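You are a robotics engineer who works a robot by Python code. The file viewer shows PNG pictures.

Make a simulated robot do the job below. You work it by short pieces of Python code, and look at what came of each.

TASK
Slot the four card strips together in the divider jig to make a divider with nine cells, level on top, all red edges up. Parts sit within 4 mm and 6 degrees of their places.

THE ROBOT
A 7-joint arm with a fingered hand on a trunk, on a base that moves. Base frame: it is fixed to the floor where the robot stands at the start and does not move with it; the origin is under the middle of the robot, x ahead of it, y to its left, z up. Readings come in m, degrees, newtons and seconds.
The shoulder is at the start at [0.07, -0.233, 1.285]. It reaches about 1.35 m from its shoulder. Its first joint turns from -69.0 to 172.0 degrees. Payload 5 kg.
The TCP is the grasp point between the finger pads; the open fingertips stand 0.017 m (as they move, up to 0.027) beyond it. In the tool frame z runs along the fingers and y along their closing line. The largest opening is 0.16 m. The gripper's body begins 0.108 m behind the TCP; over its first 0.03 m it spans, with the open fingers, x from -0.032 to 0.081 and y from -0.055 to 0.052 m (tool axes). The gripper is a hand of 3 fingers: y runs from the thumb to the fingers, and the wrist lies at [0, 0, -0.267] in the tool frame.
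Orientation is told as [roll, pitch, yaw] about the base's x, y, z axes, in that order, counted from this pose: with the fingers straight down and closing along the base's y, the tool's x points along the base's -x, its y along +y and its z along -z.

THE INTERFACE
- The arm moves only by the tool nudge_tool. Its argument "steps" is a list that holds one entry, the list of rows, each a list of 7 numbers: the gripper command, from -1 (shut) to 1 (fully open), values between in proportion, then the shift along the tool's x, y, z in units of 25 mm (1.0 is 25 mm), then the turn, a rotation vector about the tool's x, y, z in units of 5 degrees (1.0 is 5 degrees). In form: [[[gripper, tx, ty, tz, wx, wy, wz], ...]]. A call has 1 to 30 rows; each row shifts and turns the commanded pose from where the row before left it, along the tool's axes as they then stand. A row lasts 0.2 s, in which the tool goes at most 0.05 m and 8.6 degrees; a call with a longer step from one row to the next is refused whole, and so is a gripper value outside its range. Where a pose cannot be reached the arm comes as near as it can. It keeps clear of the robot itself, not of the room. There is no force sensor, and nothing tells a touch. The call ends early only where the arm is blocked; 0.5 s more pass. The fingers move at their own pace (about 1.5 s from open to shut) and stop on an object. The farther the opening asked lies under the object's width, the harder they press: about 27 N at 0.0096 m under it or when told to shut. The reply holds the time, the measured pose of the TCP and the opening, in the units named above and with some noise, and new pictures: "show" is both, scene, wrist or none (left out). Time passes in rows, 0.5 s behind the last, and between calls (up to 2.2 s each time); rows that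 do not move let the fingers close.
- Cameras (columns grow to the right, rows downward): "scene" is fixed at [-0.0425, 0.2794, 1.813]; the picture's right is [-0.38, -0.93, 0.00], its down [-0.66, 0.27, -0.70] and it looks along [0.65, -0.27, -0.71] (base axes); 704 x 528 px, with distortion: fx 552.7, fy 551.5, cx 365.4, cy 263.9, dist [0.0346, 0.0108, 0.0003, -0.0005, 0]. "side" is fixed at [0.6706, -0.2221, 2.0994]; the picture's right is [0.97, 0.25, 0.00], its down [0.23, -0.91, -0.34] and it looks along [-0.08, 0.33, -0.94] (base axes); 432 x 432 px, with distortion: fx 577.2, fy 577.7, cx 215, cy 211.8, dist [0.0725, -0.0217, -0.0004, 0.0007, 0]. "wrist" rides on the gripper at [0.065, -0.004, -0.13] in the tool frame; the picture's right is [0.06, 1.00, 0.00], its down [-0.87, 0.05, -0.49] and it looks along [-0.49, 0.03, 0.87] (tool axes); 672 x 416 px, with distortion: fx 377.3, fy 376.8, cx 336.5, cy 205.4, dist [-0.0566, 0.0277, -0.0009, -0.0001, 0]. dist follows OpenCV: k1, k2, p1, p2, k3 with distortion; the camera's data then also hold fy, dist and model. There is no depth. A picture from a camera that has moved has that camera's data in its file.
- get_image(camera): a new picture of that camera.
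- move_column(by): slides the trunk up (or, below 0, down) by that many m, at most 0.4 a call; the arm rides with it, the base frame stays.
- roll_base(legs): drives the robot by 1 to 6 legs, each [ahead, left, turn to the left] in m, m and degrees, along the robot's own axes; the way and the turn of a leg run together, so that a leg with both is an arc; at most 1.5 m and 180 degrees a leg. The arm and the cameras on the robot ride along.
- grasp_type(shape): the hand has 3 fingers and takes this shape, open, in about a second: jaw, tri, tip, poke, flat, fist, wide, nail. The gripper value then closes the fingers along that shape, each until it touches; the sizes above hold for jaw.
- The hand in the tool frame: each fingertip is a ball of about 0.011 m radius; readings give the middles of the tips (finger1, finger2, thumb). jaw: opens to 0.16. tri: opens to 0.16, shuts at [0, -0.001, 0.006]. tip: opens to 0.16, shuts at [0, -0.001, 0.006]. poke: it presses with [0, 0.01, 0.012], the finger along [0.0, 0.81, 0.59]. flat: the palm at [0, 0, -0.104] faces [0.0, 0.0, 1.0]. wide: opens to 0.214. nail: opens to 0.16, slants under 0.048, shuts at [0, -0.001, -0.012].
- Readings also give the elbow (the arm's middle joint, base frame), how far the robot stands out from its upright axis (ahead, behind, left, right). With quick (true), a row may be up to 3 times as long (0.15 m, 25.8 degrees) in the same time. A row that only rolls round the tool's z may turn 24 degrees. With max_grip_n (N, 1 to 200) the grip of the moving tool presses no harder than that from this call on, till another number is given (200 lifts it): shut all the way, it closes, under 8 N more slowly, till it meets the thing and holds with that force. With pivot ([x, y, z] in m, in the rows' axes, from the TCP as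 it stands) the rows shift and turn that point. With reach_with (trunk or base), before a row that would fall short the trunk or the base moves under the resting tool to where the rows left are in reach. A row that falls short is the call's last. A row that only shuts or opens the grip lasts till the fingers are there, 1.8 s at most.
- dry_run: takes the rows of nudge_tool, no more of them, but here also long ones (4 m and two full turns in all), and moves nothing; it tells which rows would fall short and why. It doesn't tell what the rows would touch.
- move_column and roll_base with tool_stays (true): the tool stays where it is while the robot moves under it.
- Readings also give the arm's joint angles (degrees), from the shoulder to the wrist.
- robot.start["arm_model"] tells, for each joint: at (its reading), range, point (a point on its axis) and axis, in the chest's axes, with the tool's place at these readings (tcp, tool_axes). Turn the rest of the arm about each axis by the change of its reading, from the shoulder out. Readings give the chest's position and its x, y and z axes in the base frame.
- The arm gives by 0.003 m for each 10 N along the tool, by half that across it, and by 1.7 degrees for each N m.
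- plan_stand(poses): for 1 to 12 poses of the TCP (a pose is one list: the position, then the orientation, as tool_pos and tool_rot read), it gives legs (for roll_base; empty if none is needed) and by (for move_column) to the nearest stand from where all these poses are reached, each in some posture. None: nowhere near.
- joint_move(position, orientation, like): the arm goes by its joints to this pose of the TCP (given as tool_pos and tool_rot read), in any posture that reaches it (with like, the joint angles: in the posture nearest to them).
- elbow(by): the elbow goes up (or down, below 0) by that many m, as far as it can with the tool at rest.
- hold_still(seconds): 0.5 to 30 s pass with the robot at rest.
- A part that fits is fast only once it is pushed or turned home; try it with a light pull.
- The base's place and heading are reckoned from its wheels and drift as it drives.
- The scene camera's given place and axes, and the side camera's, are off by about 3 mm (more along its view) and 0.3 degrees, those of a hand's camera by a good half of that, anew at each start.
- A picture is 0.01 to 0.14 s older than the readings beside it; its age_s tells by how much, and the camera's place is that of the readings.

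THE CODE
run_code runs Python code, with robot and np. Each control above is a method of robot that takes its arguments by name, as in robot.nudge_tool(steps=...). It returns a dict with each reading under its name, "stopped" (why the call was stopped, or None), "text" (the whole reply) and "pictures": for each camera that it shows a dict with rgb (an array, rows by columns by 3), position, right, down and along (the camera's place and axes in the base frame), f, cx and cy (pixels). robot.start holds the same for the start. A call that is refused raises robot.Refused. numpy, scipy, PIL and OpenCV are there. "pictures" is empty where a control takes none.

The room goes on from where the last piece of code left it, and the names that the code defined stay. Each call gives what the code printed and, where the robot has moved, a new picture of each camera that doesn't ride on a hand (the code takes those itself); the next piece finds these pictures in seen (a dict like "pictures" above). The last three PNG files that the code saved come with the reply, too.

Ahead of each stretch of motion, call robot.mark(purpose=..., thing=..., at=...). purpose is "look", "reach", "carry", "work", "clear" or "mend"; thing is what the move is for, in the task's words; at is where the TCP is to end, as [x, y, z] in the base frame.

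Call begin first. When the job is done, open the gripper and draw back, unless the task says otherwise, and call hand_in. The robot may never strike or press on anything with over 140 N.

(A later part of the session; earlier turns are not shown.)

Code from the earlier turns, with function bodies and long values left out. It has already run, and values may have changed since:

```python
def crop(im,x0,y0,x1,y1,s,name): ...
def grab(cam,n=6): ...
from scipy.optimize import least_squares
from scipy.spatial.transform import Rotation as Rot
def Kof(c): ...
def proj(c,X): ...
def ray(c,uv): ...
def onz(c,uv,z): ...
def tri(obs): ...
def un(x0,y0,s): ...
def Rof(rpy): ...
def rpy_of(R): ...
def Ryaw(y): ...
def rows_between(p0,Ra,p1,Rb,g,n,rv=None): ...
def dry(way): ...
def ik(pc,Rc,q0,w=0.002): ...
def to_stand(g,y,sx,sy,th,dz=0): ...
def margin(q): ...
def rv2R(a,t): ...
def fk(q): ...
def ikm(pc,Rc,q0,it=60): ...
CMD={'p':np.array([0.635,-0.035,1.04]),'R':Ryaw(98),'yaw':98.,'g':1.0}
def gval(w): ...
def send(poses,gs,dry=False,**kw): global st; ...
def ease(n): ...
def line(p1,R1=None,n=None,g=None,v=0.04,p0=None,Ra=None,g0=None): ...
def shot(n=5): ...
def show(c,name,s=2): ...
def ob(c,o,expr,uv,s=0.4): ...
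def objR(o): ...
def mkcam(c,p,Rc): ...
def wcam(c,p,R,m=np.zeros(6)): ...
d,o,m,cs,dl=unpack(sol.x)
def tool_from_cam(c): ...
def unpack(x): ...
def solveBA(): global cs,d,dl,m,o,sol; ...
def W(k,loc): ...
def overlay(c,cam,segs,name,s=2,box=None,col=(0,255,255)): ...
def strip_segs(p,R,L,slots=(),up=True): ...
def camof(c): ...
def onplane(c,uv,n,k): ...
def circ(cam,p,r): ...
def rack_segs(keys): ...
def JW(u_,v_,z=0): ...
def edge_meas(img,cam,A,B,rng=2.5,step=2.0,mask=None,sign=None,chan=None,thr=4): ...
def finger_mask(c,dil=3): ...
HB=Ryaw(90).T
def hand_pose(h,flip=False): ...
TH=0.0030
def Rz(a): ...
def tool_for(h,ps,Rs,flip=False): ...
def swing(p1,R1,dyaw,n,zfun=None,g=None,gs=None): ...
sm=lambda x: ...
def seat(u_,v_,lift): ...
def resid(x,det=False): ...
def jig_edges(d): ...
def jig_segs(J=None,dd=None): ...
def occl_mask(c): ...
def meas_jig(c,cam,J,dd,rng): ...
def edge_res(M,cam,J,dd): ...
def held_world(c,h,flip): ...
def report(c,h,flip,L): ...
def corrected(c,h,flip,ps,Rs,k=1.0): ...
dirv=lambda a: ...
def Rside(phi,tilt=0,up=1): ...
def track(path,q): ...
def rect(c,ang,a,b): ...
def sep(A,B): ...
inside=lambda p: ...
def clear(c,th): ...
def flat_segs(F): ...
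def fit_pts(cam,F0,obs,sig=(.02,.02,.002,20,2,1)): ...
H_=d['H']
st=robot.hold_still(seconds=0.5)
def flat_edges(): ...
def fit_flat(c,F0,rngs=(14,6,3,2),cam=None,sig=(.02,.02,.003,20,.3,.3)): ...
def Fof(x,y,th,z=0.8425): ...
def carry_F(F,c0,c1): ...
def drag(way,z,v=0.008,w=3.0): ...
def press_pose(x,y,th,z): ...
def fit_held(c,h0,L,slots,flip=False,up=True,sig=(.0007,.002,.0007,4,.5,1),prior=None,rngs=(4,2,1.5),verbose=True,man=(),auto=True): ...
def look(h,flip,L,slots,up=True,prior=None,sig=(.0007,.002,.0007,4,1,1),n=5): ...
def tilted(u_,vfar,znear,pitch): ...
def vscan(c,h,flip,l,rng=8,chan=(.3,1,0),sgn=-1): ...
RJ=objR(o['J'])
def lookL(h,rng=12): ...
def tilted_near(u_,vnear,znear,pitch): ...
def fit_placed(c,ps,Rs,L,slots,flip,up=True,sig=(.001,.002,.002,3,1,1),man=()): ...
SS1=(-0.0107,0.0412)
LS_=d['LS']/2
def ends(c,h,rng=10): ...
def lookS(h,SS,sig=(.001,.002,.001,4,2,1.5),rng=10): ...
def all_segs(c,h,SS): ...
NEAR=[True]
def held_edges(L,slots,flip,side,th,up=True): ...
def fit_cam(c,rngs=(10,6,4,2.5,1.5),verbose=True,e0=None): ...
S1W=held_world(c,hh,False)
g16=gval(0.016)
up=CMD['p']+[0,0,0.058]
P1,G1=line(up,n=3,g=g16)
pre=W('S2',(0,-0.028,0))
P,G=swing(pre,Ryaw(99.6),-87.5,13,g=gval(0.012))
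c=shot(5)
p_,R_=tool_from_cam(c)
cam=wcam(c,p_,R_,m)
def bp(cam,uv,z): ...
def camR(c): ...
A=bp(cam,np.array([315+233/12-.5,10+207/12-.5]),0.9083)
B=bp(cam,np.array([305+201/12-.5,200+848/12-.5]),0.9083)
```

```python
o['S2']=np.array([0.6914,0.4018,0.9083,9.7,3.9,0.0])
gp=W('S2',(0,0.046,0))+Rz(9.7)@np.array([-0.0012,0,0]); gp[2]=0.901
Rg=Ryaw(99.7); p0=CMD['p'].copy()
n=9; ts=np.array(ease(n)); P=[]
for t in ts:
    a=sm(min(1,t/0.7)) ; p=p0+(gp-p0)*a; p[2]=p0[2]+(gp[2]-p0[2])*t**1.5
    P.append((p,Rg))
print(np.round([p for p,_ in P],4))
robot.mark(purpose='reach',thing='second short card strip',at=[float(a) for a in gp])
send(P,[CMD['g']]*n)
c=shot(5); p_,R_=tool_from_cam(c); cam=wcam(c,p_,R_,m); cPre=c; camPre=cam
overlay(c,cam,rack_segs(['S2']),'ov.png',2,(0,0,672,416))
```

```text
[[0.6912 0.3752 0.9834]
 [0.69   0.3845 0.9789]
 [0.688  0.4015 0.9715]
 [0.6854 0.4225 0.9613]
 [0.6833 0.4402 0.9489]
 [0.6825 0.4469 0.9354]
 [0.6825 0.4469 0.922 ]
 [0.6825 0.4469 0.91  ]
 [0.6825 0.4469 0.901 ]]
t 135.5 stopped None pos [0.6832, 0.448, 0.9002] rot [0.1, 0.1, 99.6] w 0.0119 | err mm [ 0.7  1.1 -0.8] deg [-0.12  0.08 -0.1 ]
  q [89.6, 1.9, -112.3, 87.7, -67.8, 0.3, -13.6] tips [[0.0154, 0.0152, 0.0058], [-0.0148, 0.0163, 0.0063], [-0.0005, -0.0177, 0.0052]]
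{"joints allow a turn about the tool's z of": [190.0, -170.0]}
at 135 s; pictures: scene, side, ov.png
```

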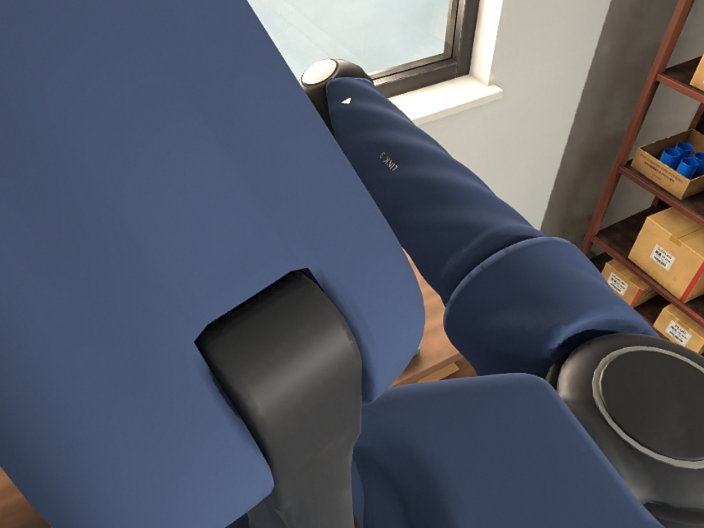

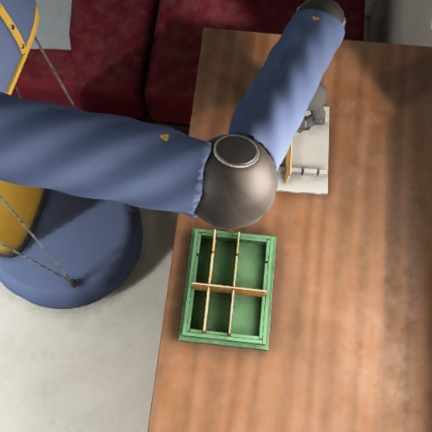

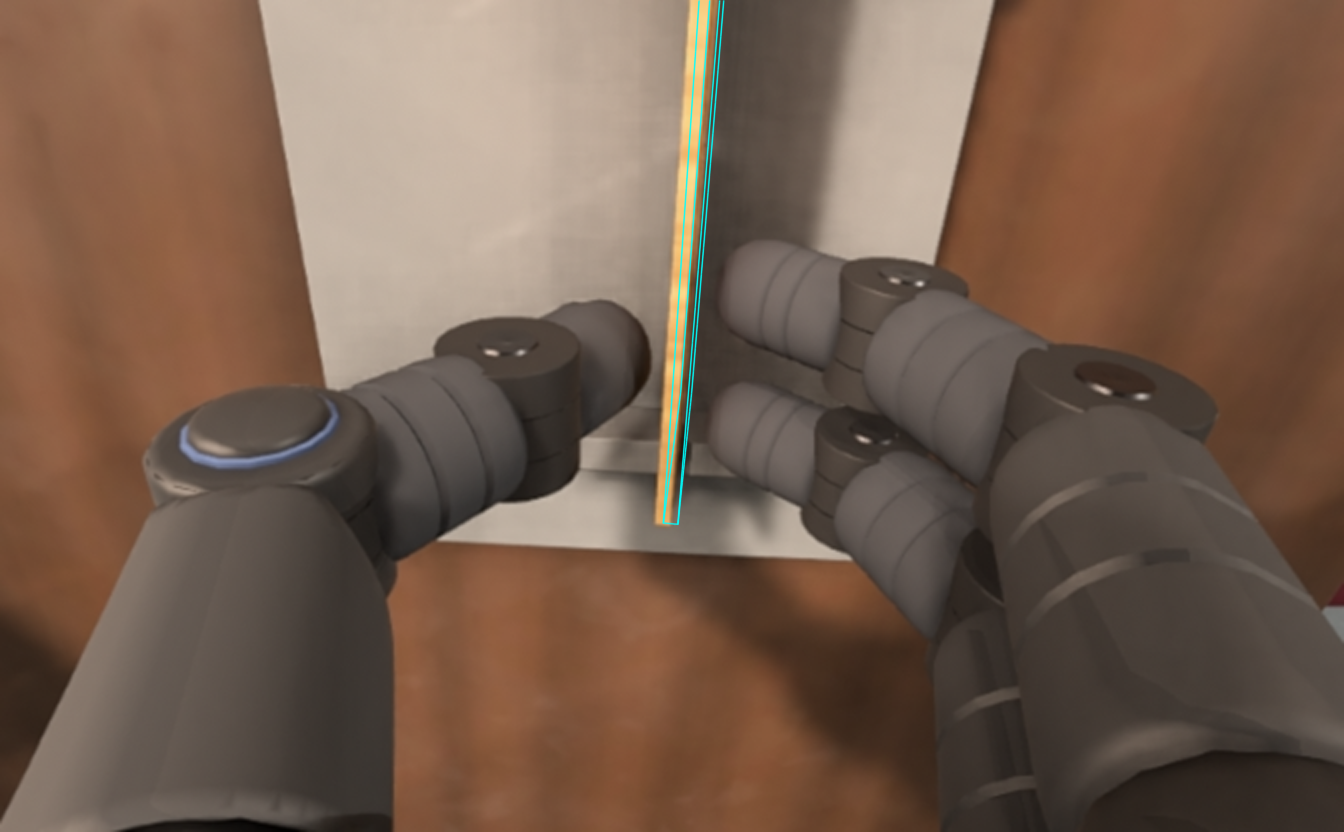

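```python
send([(CMD['p'].copy(),CMD['R'].copy())],[-1],max_grip_n=8)
c=shot(5); p_,R_=tool_from_cam(c); cG=c
c['fp']=p_; c['fR']=R_; c['cam']=wcam(c,p_,R_,m)
NEAR[0]=False; SS2=(-0.0412,0.0107)
pS=R_.T@(o['S2'][:3]-p_); e=Rot.from_matrix(R_.T@Rz(9.7)@HB.T).as_euler('ZYX',degrees=True); h0=np.r_[pS,e[2],e[1],e[0]]; print(h0)
h0[1]=0.0003
overlay(c,c['cam'],strip_segs(*held_world(c,h0,False),d['LS'],SS2,up=False),'ov.png',2,(0,0,672,416))
overlay(c,c['cam'],[],'ov2.png',10,(310,190,370,280))
overlay(c,c['cam'],[],'ov3.png',10,(320,0,380,100))
```

```text
t 137.0 stopped None pos [0.6829, 0.4482, 0.9002] rot [0.0, 0.1, 99.6] w 0.0014 | err mm [ 0.4  1.3 -0.8] deg [-0.1  -0.02 -0.1 ]
  q [89.6, 1.9, -112.3, 87.7, -67.8, 0.2, -13.5] tips [[0.0154, 0.0115, 0.0062], [-0.015, 0.0096, 0.0061], [-0.0001, -0.011, 0.0036]]
{"joints allow a turn about the tool's z of": [190.0, -180.0]}
[ 0.0469 -0.0006 -0.0074  0.0547 -0.1321 -0.1005]
at 137 s; pictures: scene, side, ov.png, ov2.png, ov3.png
```

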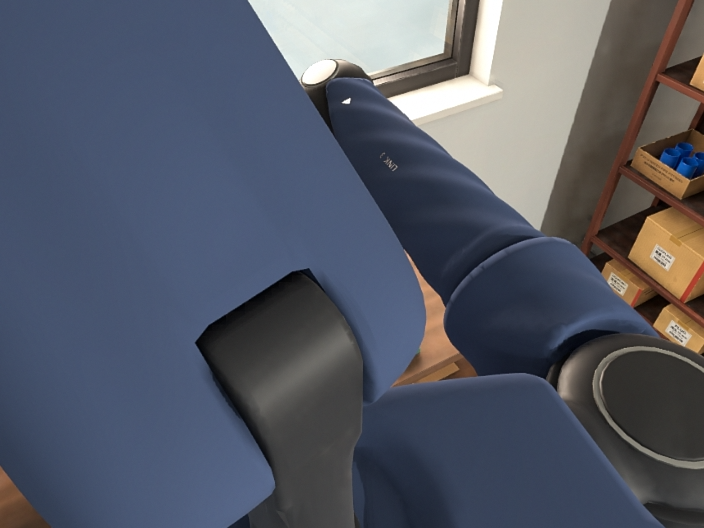

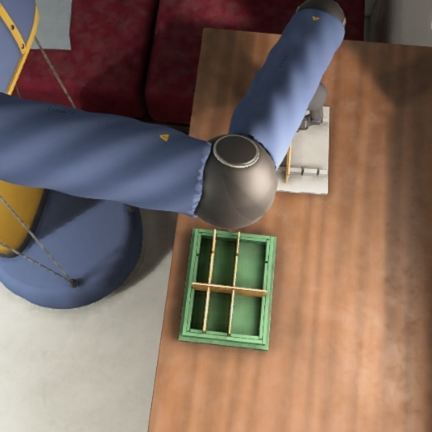

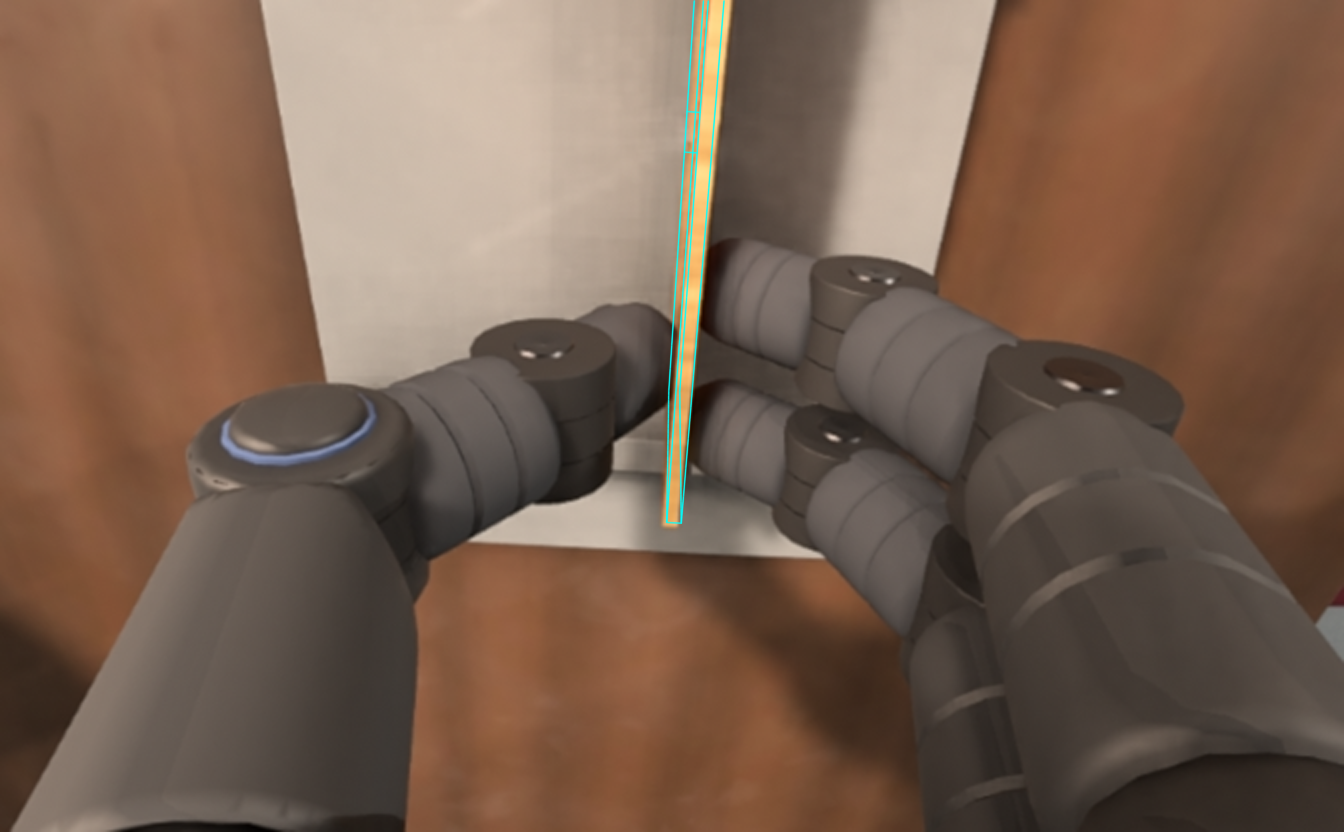

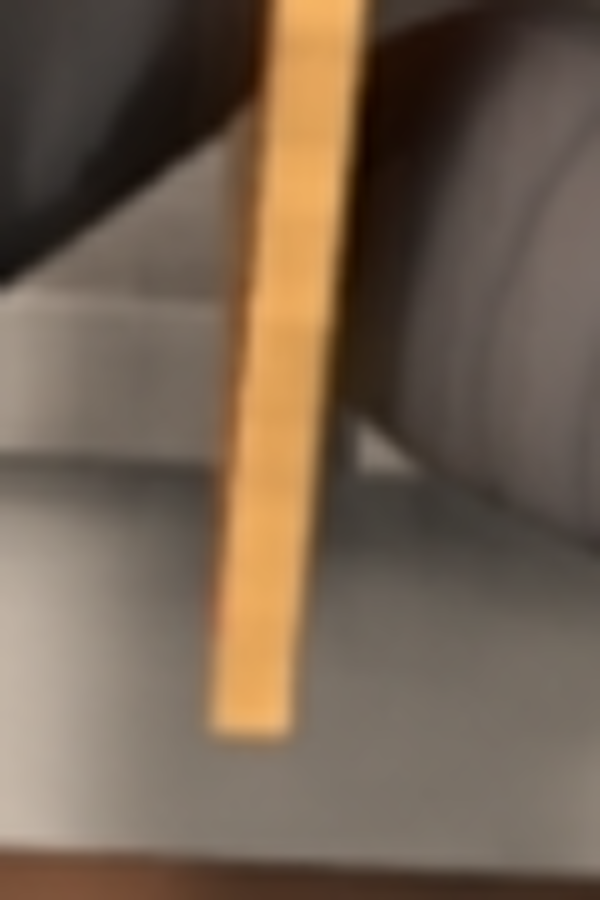

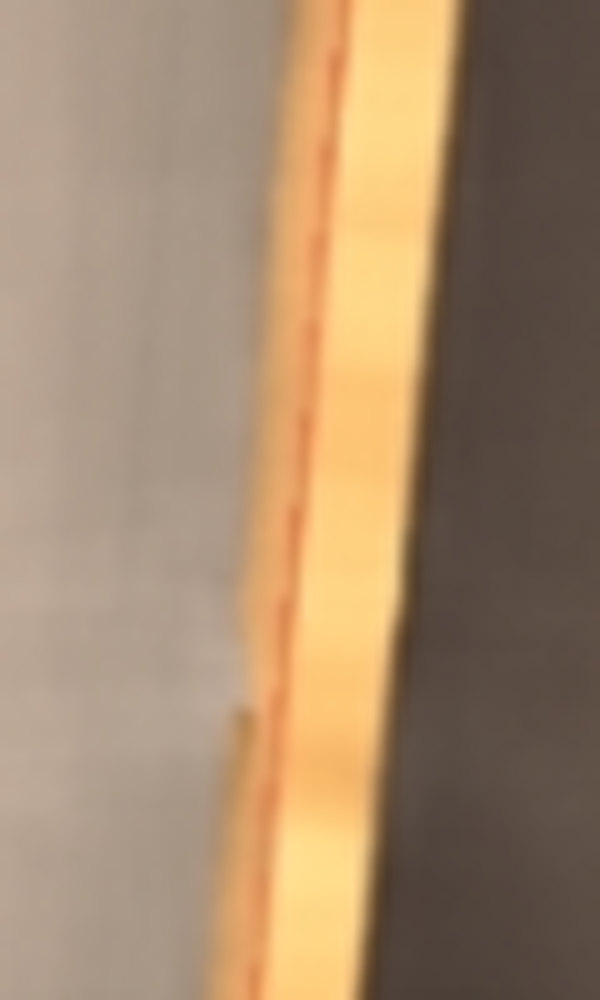

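```python
hG=fit_held(c,h0,d['LS'],SS2,up=False,sig=(.0007,.002,.0007,4,.3,1.5)); print(hG)
RsB=Rz(o['J'][3]-90); V2=0.0583
hguess=np.array([hG[0],0.0006,hG[2],2.7,-1.0,hG[5]])
pt,Rt=tool_for(hguess,seat(0,V2,H_+0.012),RsB); print(pt,rpy_of(Rt))
robot.mark(purpose='carry',thing='second short card strip',at=[float(a) for a in tool_for(hguess,seat(0,V2,0),RsB)[0]])
p0=CMD['p'].copy(); R0=CMD['R'].copy()
P1=[(p0+[0,0,z],R0) for z in(0.005,0.014,0.028,0.046)]
sv=dict(CMD); CMD['p']=P1[-1][0].copy()
P2,_=swing(pt,Rt,-91.5,16,zfun=lambda a,z0,z1: z0+(0.992-z0)*(1-np.exp(-a*22))+(z1-0.992)*sm(max(0,(a-.6)/.4)))
CMD.update(sv)
print(np.round([p for p,_ in P2],3))
print(send(P1+P2,[-1]*20,dry=True)['text'])
```

```text
held: xyz mm [46.39  1.08 -7.88] roll,pitch,yaw [ 0.17 -0.22  0.97] th 3.02 {'bot': (43, -0.01, 0.2), 'end': (2, 0.01, 0.03), 'endv': (2, 0.82, 0.08), 'topred': (84, -0.08, 0.23), 'topsil': (79, -0.0, 0.1)} man []
[ 0.0464  0.0011 -0.0079  0.1653 -0.2173  0.9678]
[0.6688 0.1174 0.9806] [2.7169 0.9532 9.1695]
[[0.682 0.438 0.968]
 [0.681 0.419 0.985]
 [0.68  0.397 0.99 ]
 [0.679 0.374 0.992]
 [0.678 0.351 0.992]
 [0.678 0.328 0.992]
 [0.677 0.305 0.992]
 [0.676 0.282 0.992]
 [0.675 0.259 0.992]
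 [0.674 0.236 0.992]
 [0.673 0.214 0.99 ]
 [0.672 0.191 0.987]
 [0.671 0.168 0.984]
 [0.67  0.145 0.982]
 [0.669 0.127 0.981]
 [0.669 0.117 0.981]]
every row is in reach
fingertips at the last pose, as now bent (base frame): [[0.652, 0.126, 0.976], [0.681, 0.13, 0.975], [0.67, 0.106, 0.977]]
at 137 s; pictures: scene, side
```

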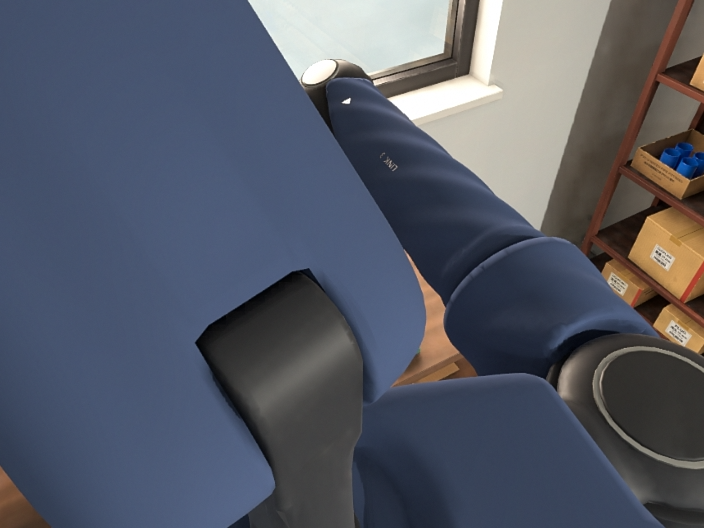

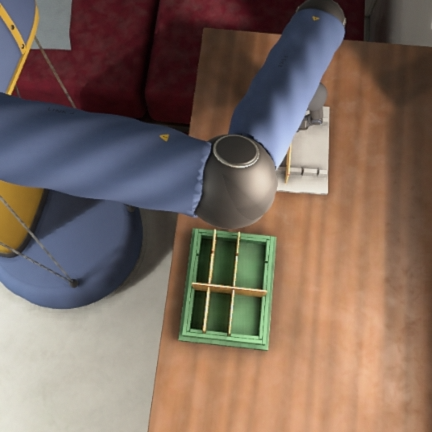

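```python
pt,Rt=tool_for(hguess,seat(0,V2,H_+0.015),RsB)
sv=dict(CMD); CMD['p']=P1[-1][0].copy()
P2,_=swing(pt,Rt,-91.5,16,zfun=lambda a,z0,z1: z0+(0.992-z0)*(1-np.exp(-a*22))+(z1-0.992)*sm(max(0,(a-.6)/.4)))
CMD.update(sv)
send(P1+P2,[-1]*20,max_grip_n=8)
c=shot(5); fit_cam(c)
hh=fit_held(c,hguess,d['LS'],SS2,up=False,sig=(.0007,.002,.0007,4,1,1.5)); report(c,hh,False,d['LS'])
def all_segs2(c,h): return all_segs(c,h,SS2)+strip_segs(*S1W,d['LS'],SS1,up=False)
overlay(c,c['cam'],all_segs2(c,hh),'ov.png',2,(0,0,672,416)); show(c,'raw.png')
overlay(c,c['cam'],[],'ov3.png',10,(320,0,380,100))
```

```text
t 141.4 stopped None pos [0.6669, 0.1175, 0.9855] rot [2.7, 1.0, 9.1] w 0.0008 | err mm [-1.9  0.1  1.9] deg [ 2.41 -4.35 99.5 ]
  q [96.0, 37.1, -111.0, 110.7, -70.3, 0.2, 63.4] tips [[0.015, 0.0094, 0.0055], [-0.015, 0.0096, 0.0061], [-0.0001, -0.011, 0.0036]]
{"joints allow a turn about the tool's z of": [110.0, -240.0]}
cam corr mm [ 0.15 -0.22  0.14] deg [ 0.26 -0.05 -0.1 ] {'ai': (35, -0.01, 0.07), 'ao': (15, -0.05, 0.11), 'bi': (38, 0.12, 0.18), 'bo': (33, -0.15, 0.27), 'gu': (2, 0.07, 0.21)}
held: xyz mm [46.32  0.95 -7.98] roll,pitch,yaw [ 2.97 -0.28  0.22] th 3.0 {'bot': (41, -0.05, 0.23), 'end': (2, 0.01, 0.06), 'endv': (9, 0.16, 0.19), 'topred': (87, -0.02, 0.12), 'topsil': (84, 0.05, 0.25)} man []
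   top mid [ -1.52  60.18 110.1 ]
   bot +y [76.13 60.94 50.6 ]
   bot -y [-80.68  59.07  52.63]
   top +y [ 76.88  61.11 109.09]
   top -y [-79.93  59.25 111.11]
at 141 s; pictures: scene, side, ov.png, raw.png, ov3.png
```

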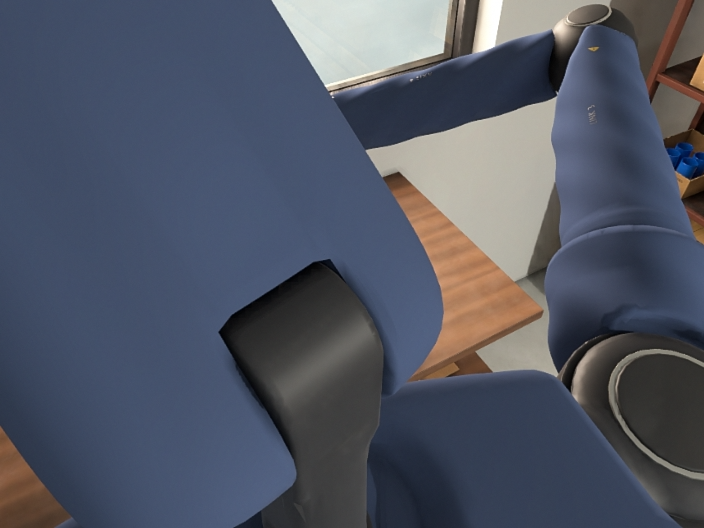

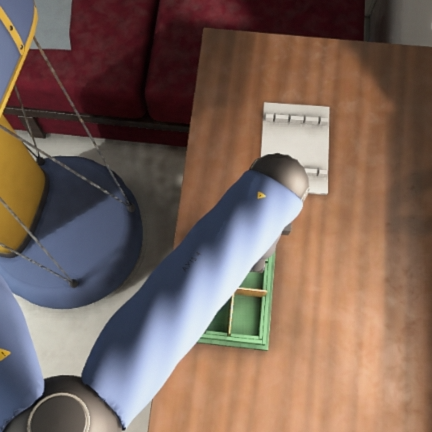

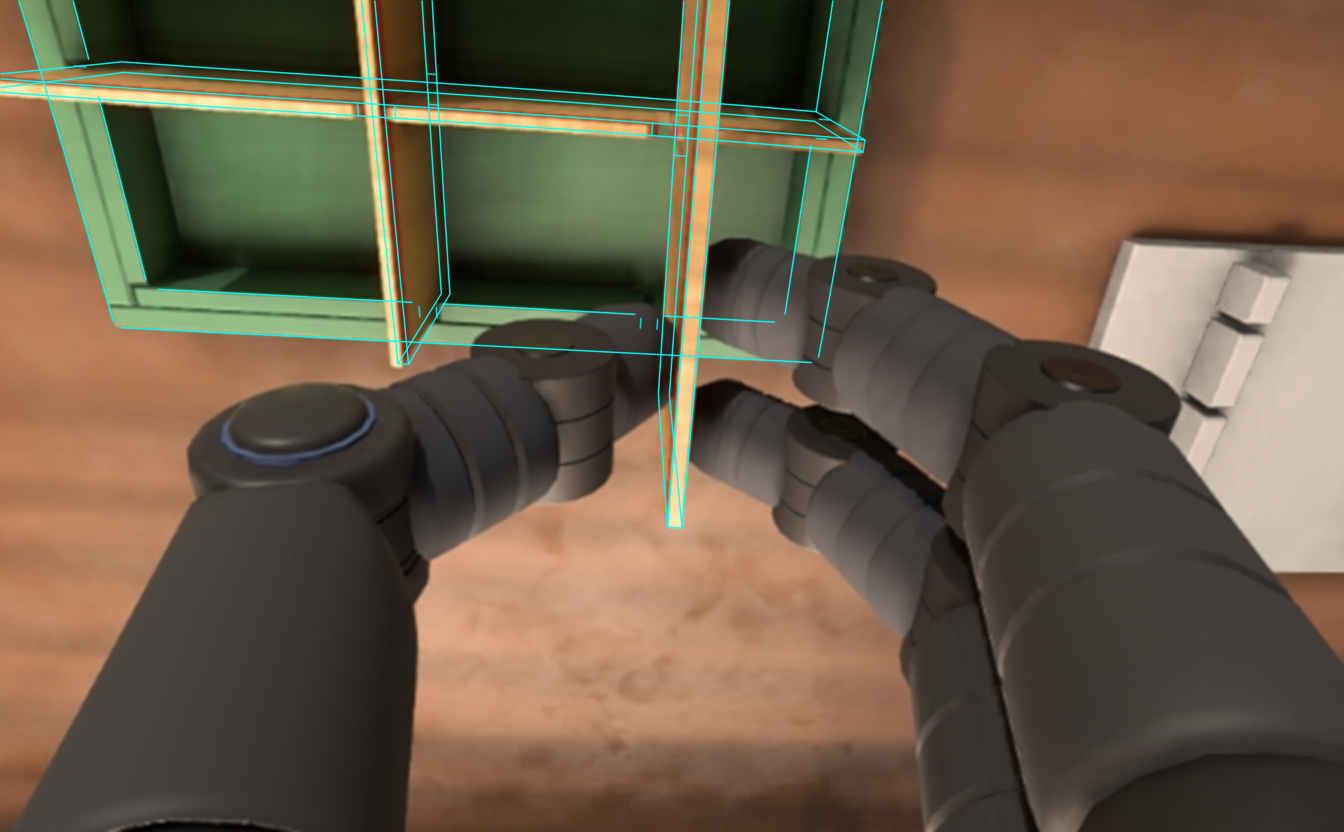

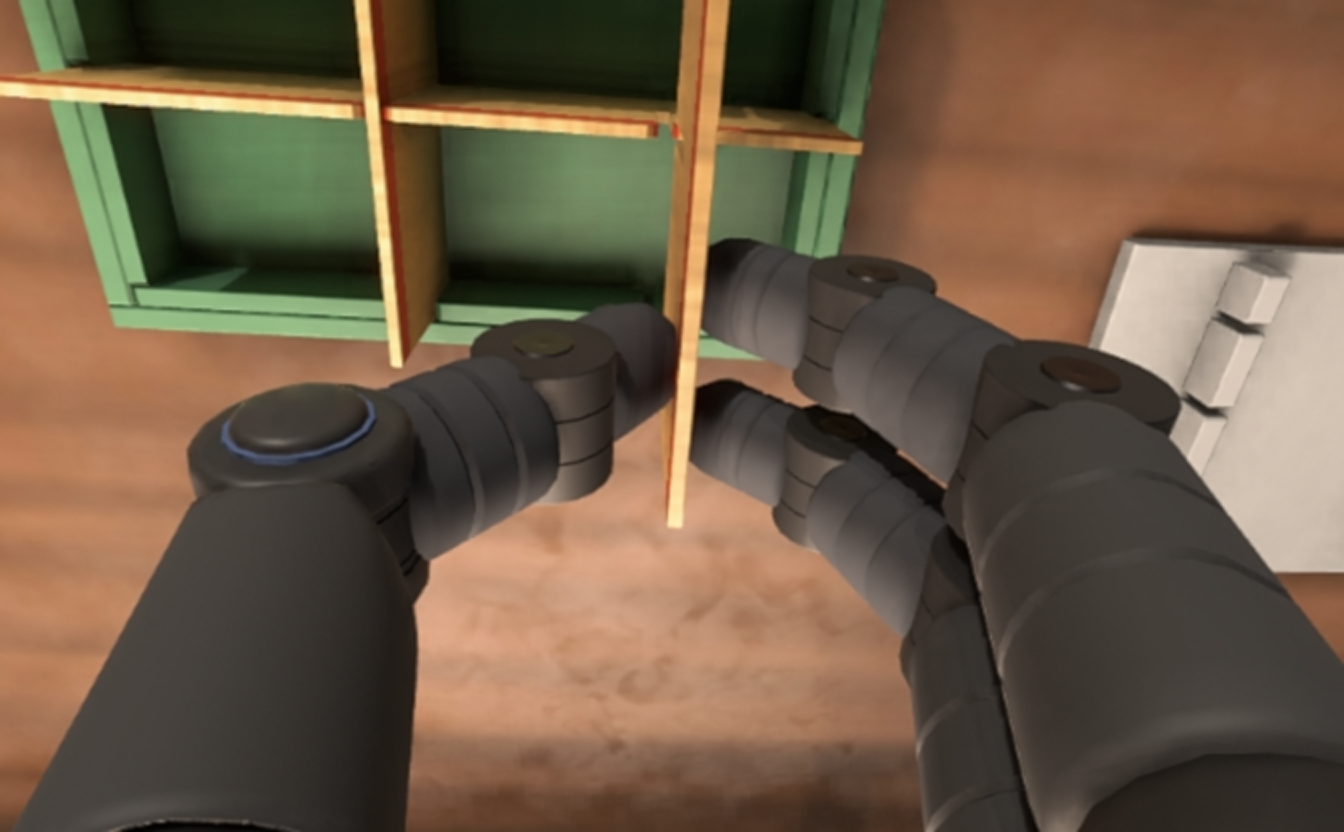

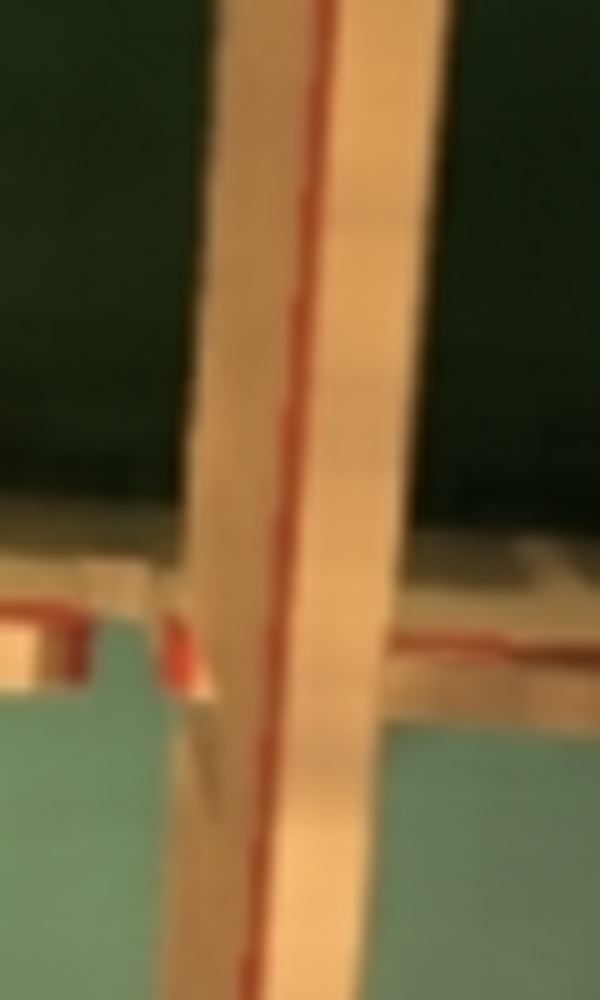

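```python
R0=np.diag([-1.,1,-1]); print(rpy_of(CMD['R']), np.degrees(Rot.from_matrix(Rof(st['tool_rot'])@CMD['R'].T).as_rotvec()))
def J_of(X): return ((np.array(X)-o['J'][:3])@RJ*1e3).round(2)
def bp(cam,uv,z):
    f=lambda x:(proj(cam,np.r_[x,z])[0]-np.array(uv))
    return np.r_[least_squares(f,[0.65,0.1],x_scale=.001).x,z]
zt=o['J'][2]+0.0352
print('long strip mouth left, mid thickness',J_of(bp(c['cam'],[320+4.0-.5,65.7-.5],zt)))
print('slot walls',J_of(bp(c['cam'],[320+9.0-.5,65.3-.5],zt-.003)),J_of(bp(c['cam'],[320+16.3-.5,65.6-.5],zt-.003)))
def slot_segs(p,R,slots,side=-1,cd=0.003):
    S=[]; t=TH/2; H=d['H']
    for s in slots:
        pts=[(s-.0046,-H),(s-.0018,-H+cd),(s-.0018,-H/2),(s+.0018,-H/2),(s+.0018,-H+cd),(s+.0046,-H)]
        for sd in(-1,1):
            if sd!=side: pts_=pts[3:]
            else: pts_=pts
            for a,b in zip(pts_[:-1],pts_[1:]): S.append((p+R@np.array([sd*t,*a]),p+R@np.array([sd*t,*b])))
    return S
pw,Rw=held_world(c,hh,False); side=np.sign((Rw.T@(c['cam']['position']-pw))[0]); print(side)
overlay(c,c['cam'],slot_segs(pw,Rw,SS2,side),'ov.png',20,(320,50,365,95))
overlay(c,c['cam'],[],'ov2.png',20,(320,50,365,95))
pw,Rw=held_world(cG,hG,False)
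overlay(cG,cG['cam'],slot_segs(pw,Rw,SS2,side),'ov3.png',20,(325,50,370,95))
```

```text
[2.7169 0.9532 9.1695] [-0.0241  0.0436 -0.0692]
long strip mouth left, mid thickness [10.28 52.77 35.19]
slot walls [10.32 55.37 32.19] [10.21 59.09 32.19]
1.0
at 141 s; pictures: ov.png, ov2.png, ov3.png
```

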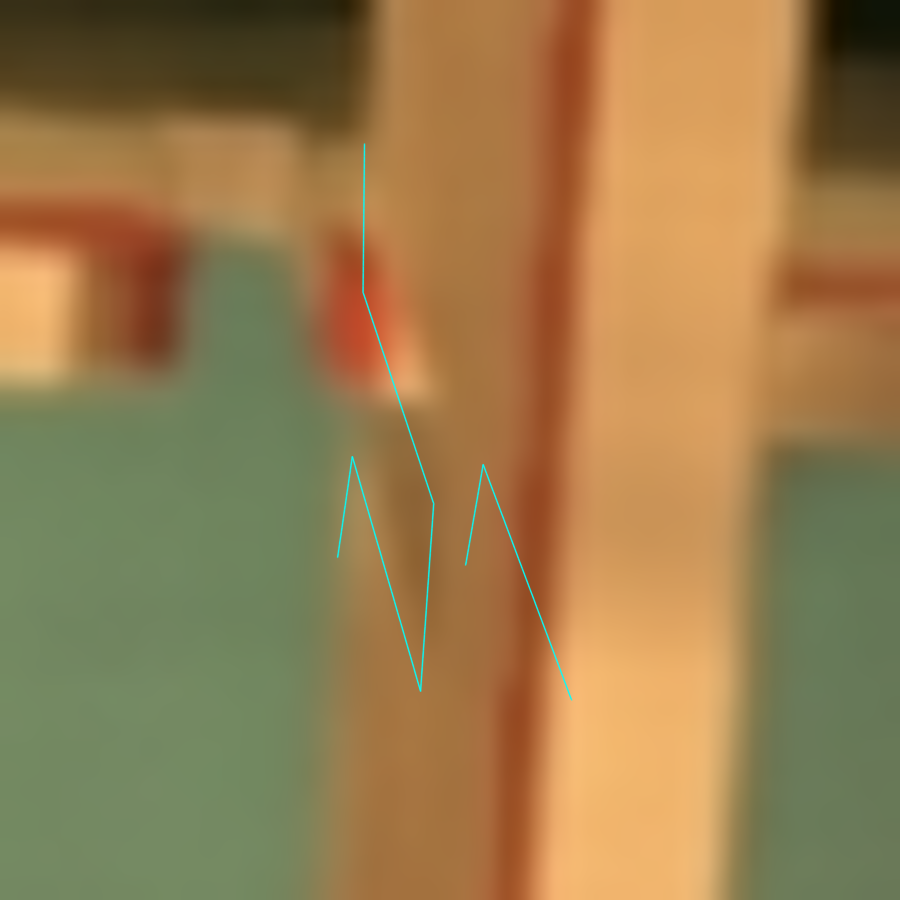

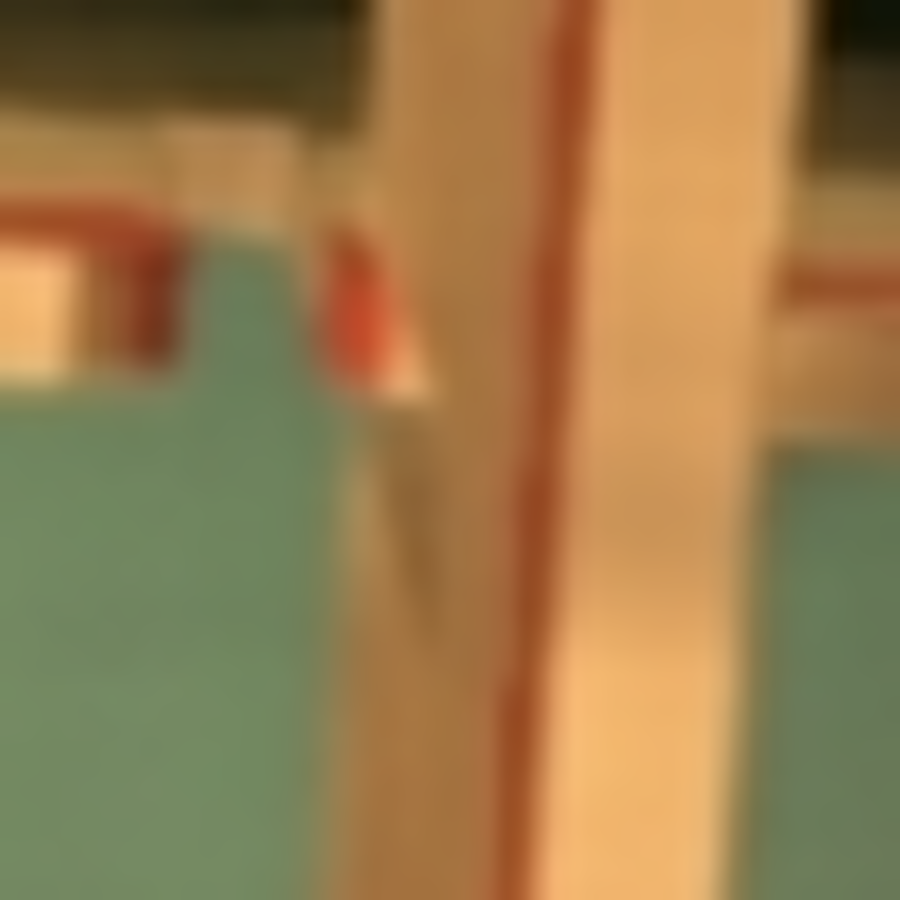

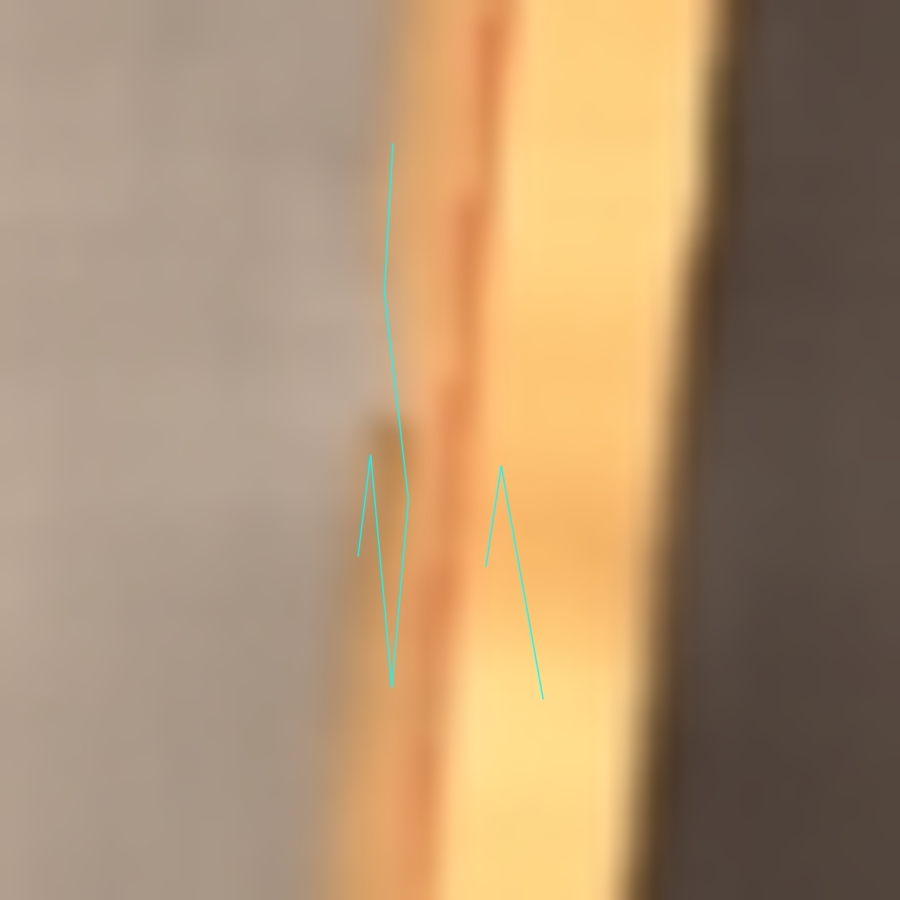

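```python
SS2=(-0.0416,0.0103)
man=[((0,0.0121,-H_+0.003),69.75,0.4)]
hh=fit_held(c,hh,d['LS'],SS2,up=False,sig=(.0007,.002,.0007,4,.4,1.5),prior=[0.0468,0.001,-0.0075,3,-0.1,0.2],man=man); report(c,hh,False,d['LS']); hS2=hh.copy()
V2=0.0575
pa,Ra_=corrected(c,hh,False,seat(0,V2,H_+0.001),RsB)
print(pa-CMD['p'],np.degrees(Rot.from_matrix(Ra_@CMD['R'].T).as_rotvec()))
robot.mark(purpose='work',thing='second short card strip',at=[float(a) for a in corrected(c,hh,False,seat(0,V2,0),RsB)[0]])
send(*line(pa,Ra_,n=4),max_grip_n=8)
def look2(h,name='ov.png'):
    c=shot(5); fit_cam(c)
    h=fit_held(c,h,d['LS'],SS2,up=False,sig=(.0005,.002,.0005,4,.4,1.5),prior=hS2); report(c,h,False,d['LS'])
    print('far corner row',vscan(c,h,False,(0,LS_,0),6,chan=(1,.3,-.6)))
    overlay(c,c['cam'],all_segs2(c,h),name,2,(0,0,672,416)); return c,h
print('far corner row before',vscan(c,hh,False,(0,LS_,0),6,chan=(1,.3,-.6)))
c,hh=look2(hh)
overlay(c,c['cam'],[],'ov2.png',16,(315,40,375,100))
```

```text
held: xyz mm [46.94  0.89 -9.15] roll,pitch,yaw [2.92 0.   0.21] th 2.99 {'bot': (39, -0.03, 0.23), 'end': (2, 0.03, 0.06), 'endv': (10, 0.08, 0.32), 'topred': (86, 0.03, 0.12), 'topsil': (84, 0.06, 0.25)} man [0.25]
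   top mid [ -2.12  60.05 111.27]
   bot +y [75.24 60.89 51.39]
   bot -y [-81.56  58.96  54.2 ]
   top +y [ 76.28  61.01 109.87]
   top -y [-80.52  59.09 112.67]
[ 0.0027 -0.0027 -0.0163] [ 0.2511 -0.9975 -0.7047]
t 142.5 stopped None pos [0.6705, 0.1152, 0.969] rot [2.6, 0.2, 8.1] w 0.0008 | err mm [-1.   0.5  1.6] deg [-0.25  0.24 -0.37]
  q [94.6, 37.5, -111.3, 110.3, -69.2, -1.9, 63.5] tips [[0.015, 0.0094, 0.0055], [-0.015, 0.0096, 0.0061], [-0.0001, -0.011, 0.0036]]
{"joints allow a turn about the tool's z of": [110.0, -240.0]}
far corner row before None
cam corr mm [ 0.52 -1.84  0.92] deg [0.21 0.03 0.25] {'ai': (36, 0.03, 0.22), 'ao': (3, -0.22, 0.05), 'bi': (41, 0.06, 0.2), 'bo': (25, -0.22, 0.1), 'gu': (2, -0.15, 0.12)}
held: xyz mm [46.92  0.39 -9.17] roll,pitch,yaw [ 2.86  0.07 -0.31] th 2.99 {'bot': (40, -0.04, 0.26), 'end': (2, 0.0, 0.01), 'endv': (5, 0.46, 0.39), 'topred': (86, -0.0, 0.13), 'topsil': (84, -0.04, 0.22)} man []
   top mid [ 0.49 56.45 94.4 ]
   bot +y [78.6  57.04 35.52]
   bot -y [-78.23  55.69  36.32]
   top +y [78.9  57.12 94.  ]
   top -y [-77.93  55.77  94.8 ]
far corner row None
at 143 s; pictures: scene, side, ov.png, ov2.png
```

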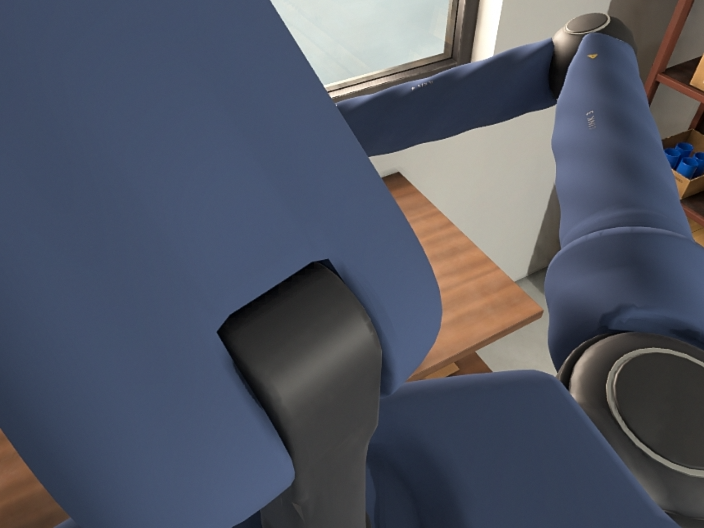

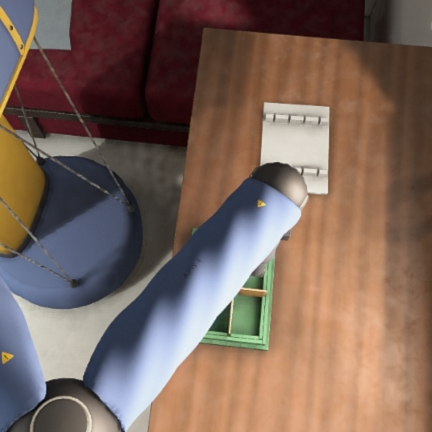

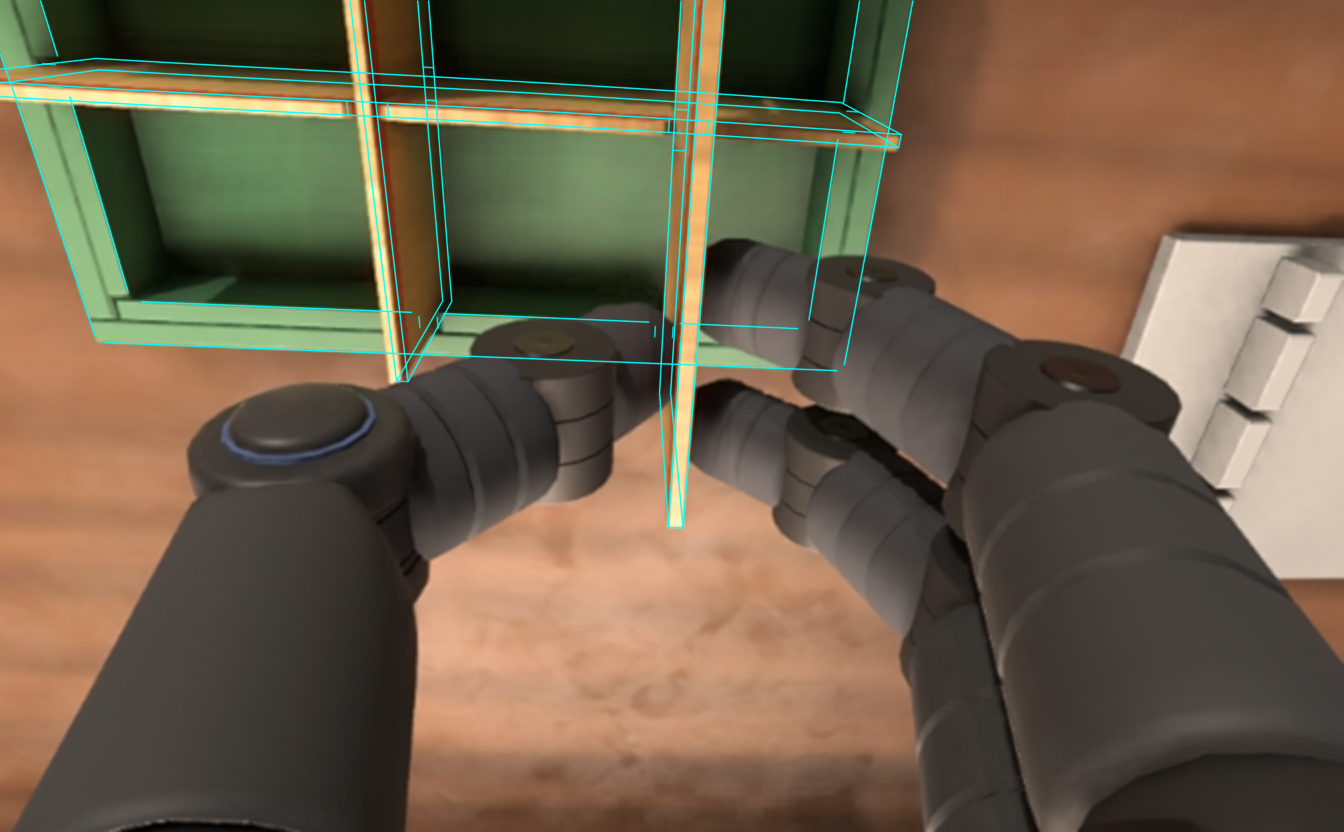

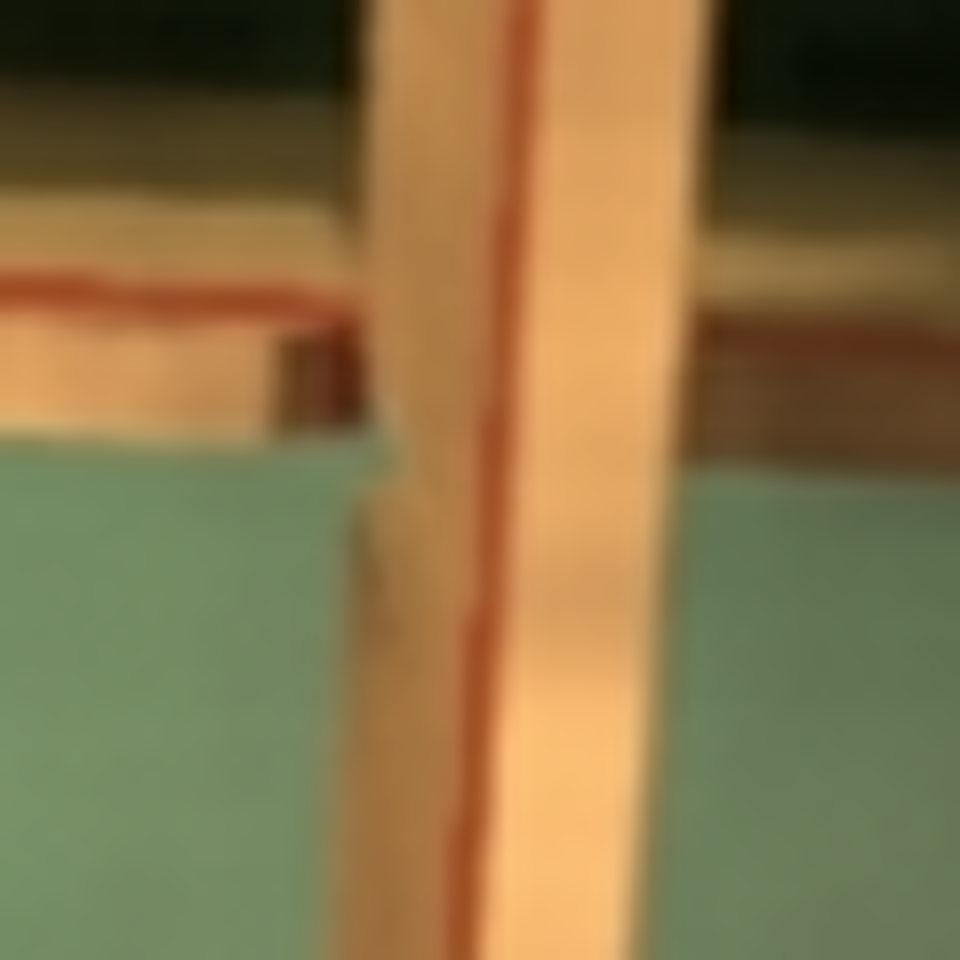

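```python
hS2=hh.copy(); hS2[2]=-0.0084
pa,Ra_=corrected(c,hh,False,seat(0,0.0570,0.0305),RsB)
print(pa-CMD['p'],np.degrees(Rot.from_matrix(Ra_@CMD['R'].T).as_rotvec()))
pm=pa.copy(); pm[2]=CMD['p'][2]-0.004
P1,G1=line(pm,Ra_,n=2); P2,G2=line(pa,Ra_,n=6,p0=pm,Ra=Ra_)
send(P1+P2,G1+G2,max_grip_n=8)
c,hh=look2(hh)
overlay(c,c['cam'],[],'ov2.png',8,(290,40,400,200))
```

```text
[-0.0005  0.0001 -0.029 ] [ 0.1073 -0.2814 -0.4957]
t 144.4 stopped None pos [0.6711, 0.1137, 0.939] rot [2.7, -0.1, 8.0] w 0.0011 | err mm [ 0.1 -1.1  0.6] deg [-0.21  0.24  0.03]
  q [93.3, 37.3, -112.7, 109.4, -67.1, -3.4, 62.8] tips [[0.015, 0.0094, 0.0055], [-0.015, 0.0096, 0.0061], [-0.0001, -0.011, 0.0036]]
{"joints allow a turn about the tool's z of": [110.0, -240.0]}
cam corr mm [ 1.46 -1.7   2.39] deg [0.36 0.01 0.09] {'ai': (30, 0.02, 0.08), 'ao': (3, 0.61, 0.52), 'bi': (35, 0.19, 0.26), 'bo': (23, -0.34, 0.19), 'gu': (3, -0.25, 0.9)}
held: xyz mm [46.63  0.44 -8.66] roll,pitch,yaw [ 2.83 -0.02 -0.32] th 3.01 {'bot': (40, -0.08, 0.3), 'end': (2, 0.01, 0.01), 'endv': (4, 0.3, 0.41), 'topred': (86, -0.08, 0.13), 'topsil': (87, 0.04, 0.16)} man []
   top mid [ 0.31 54.44 64.59]
   bot +y [78.93 55.13  6.39]
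   bot -y [-77.9   54.45   5.82]
   top +y [78.72 54.78 64.87]
   top -y [-78.1  54.1  64.3]
far corner row None
at 144 s; pictures: scene, side, ov.png, ov2.png
```

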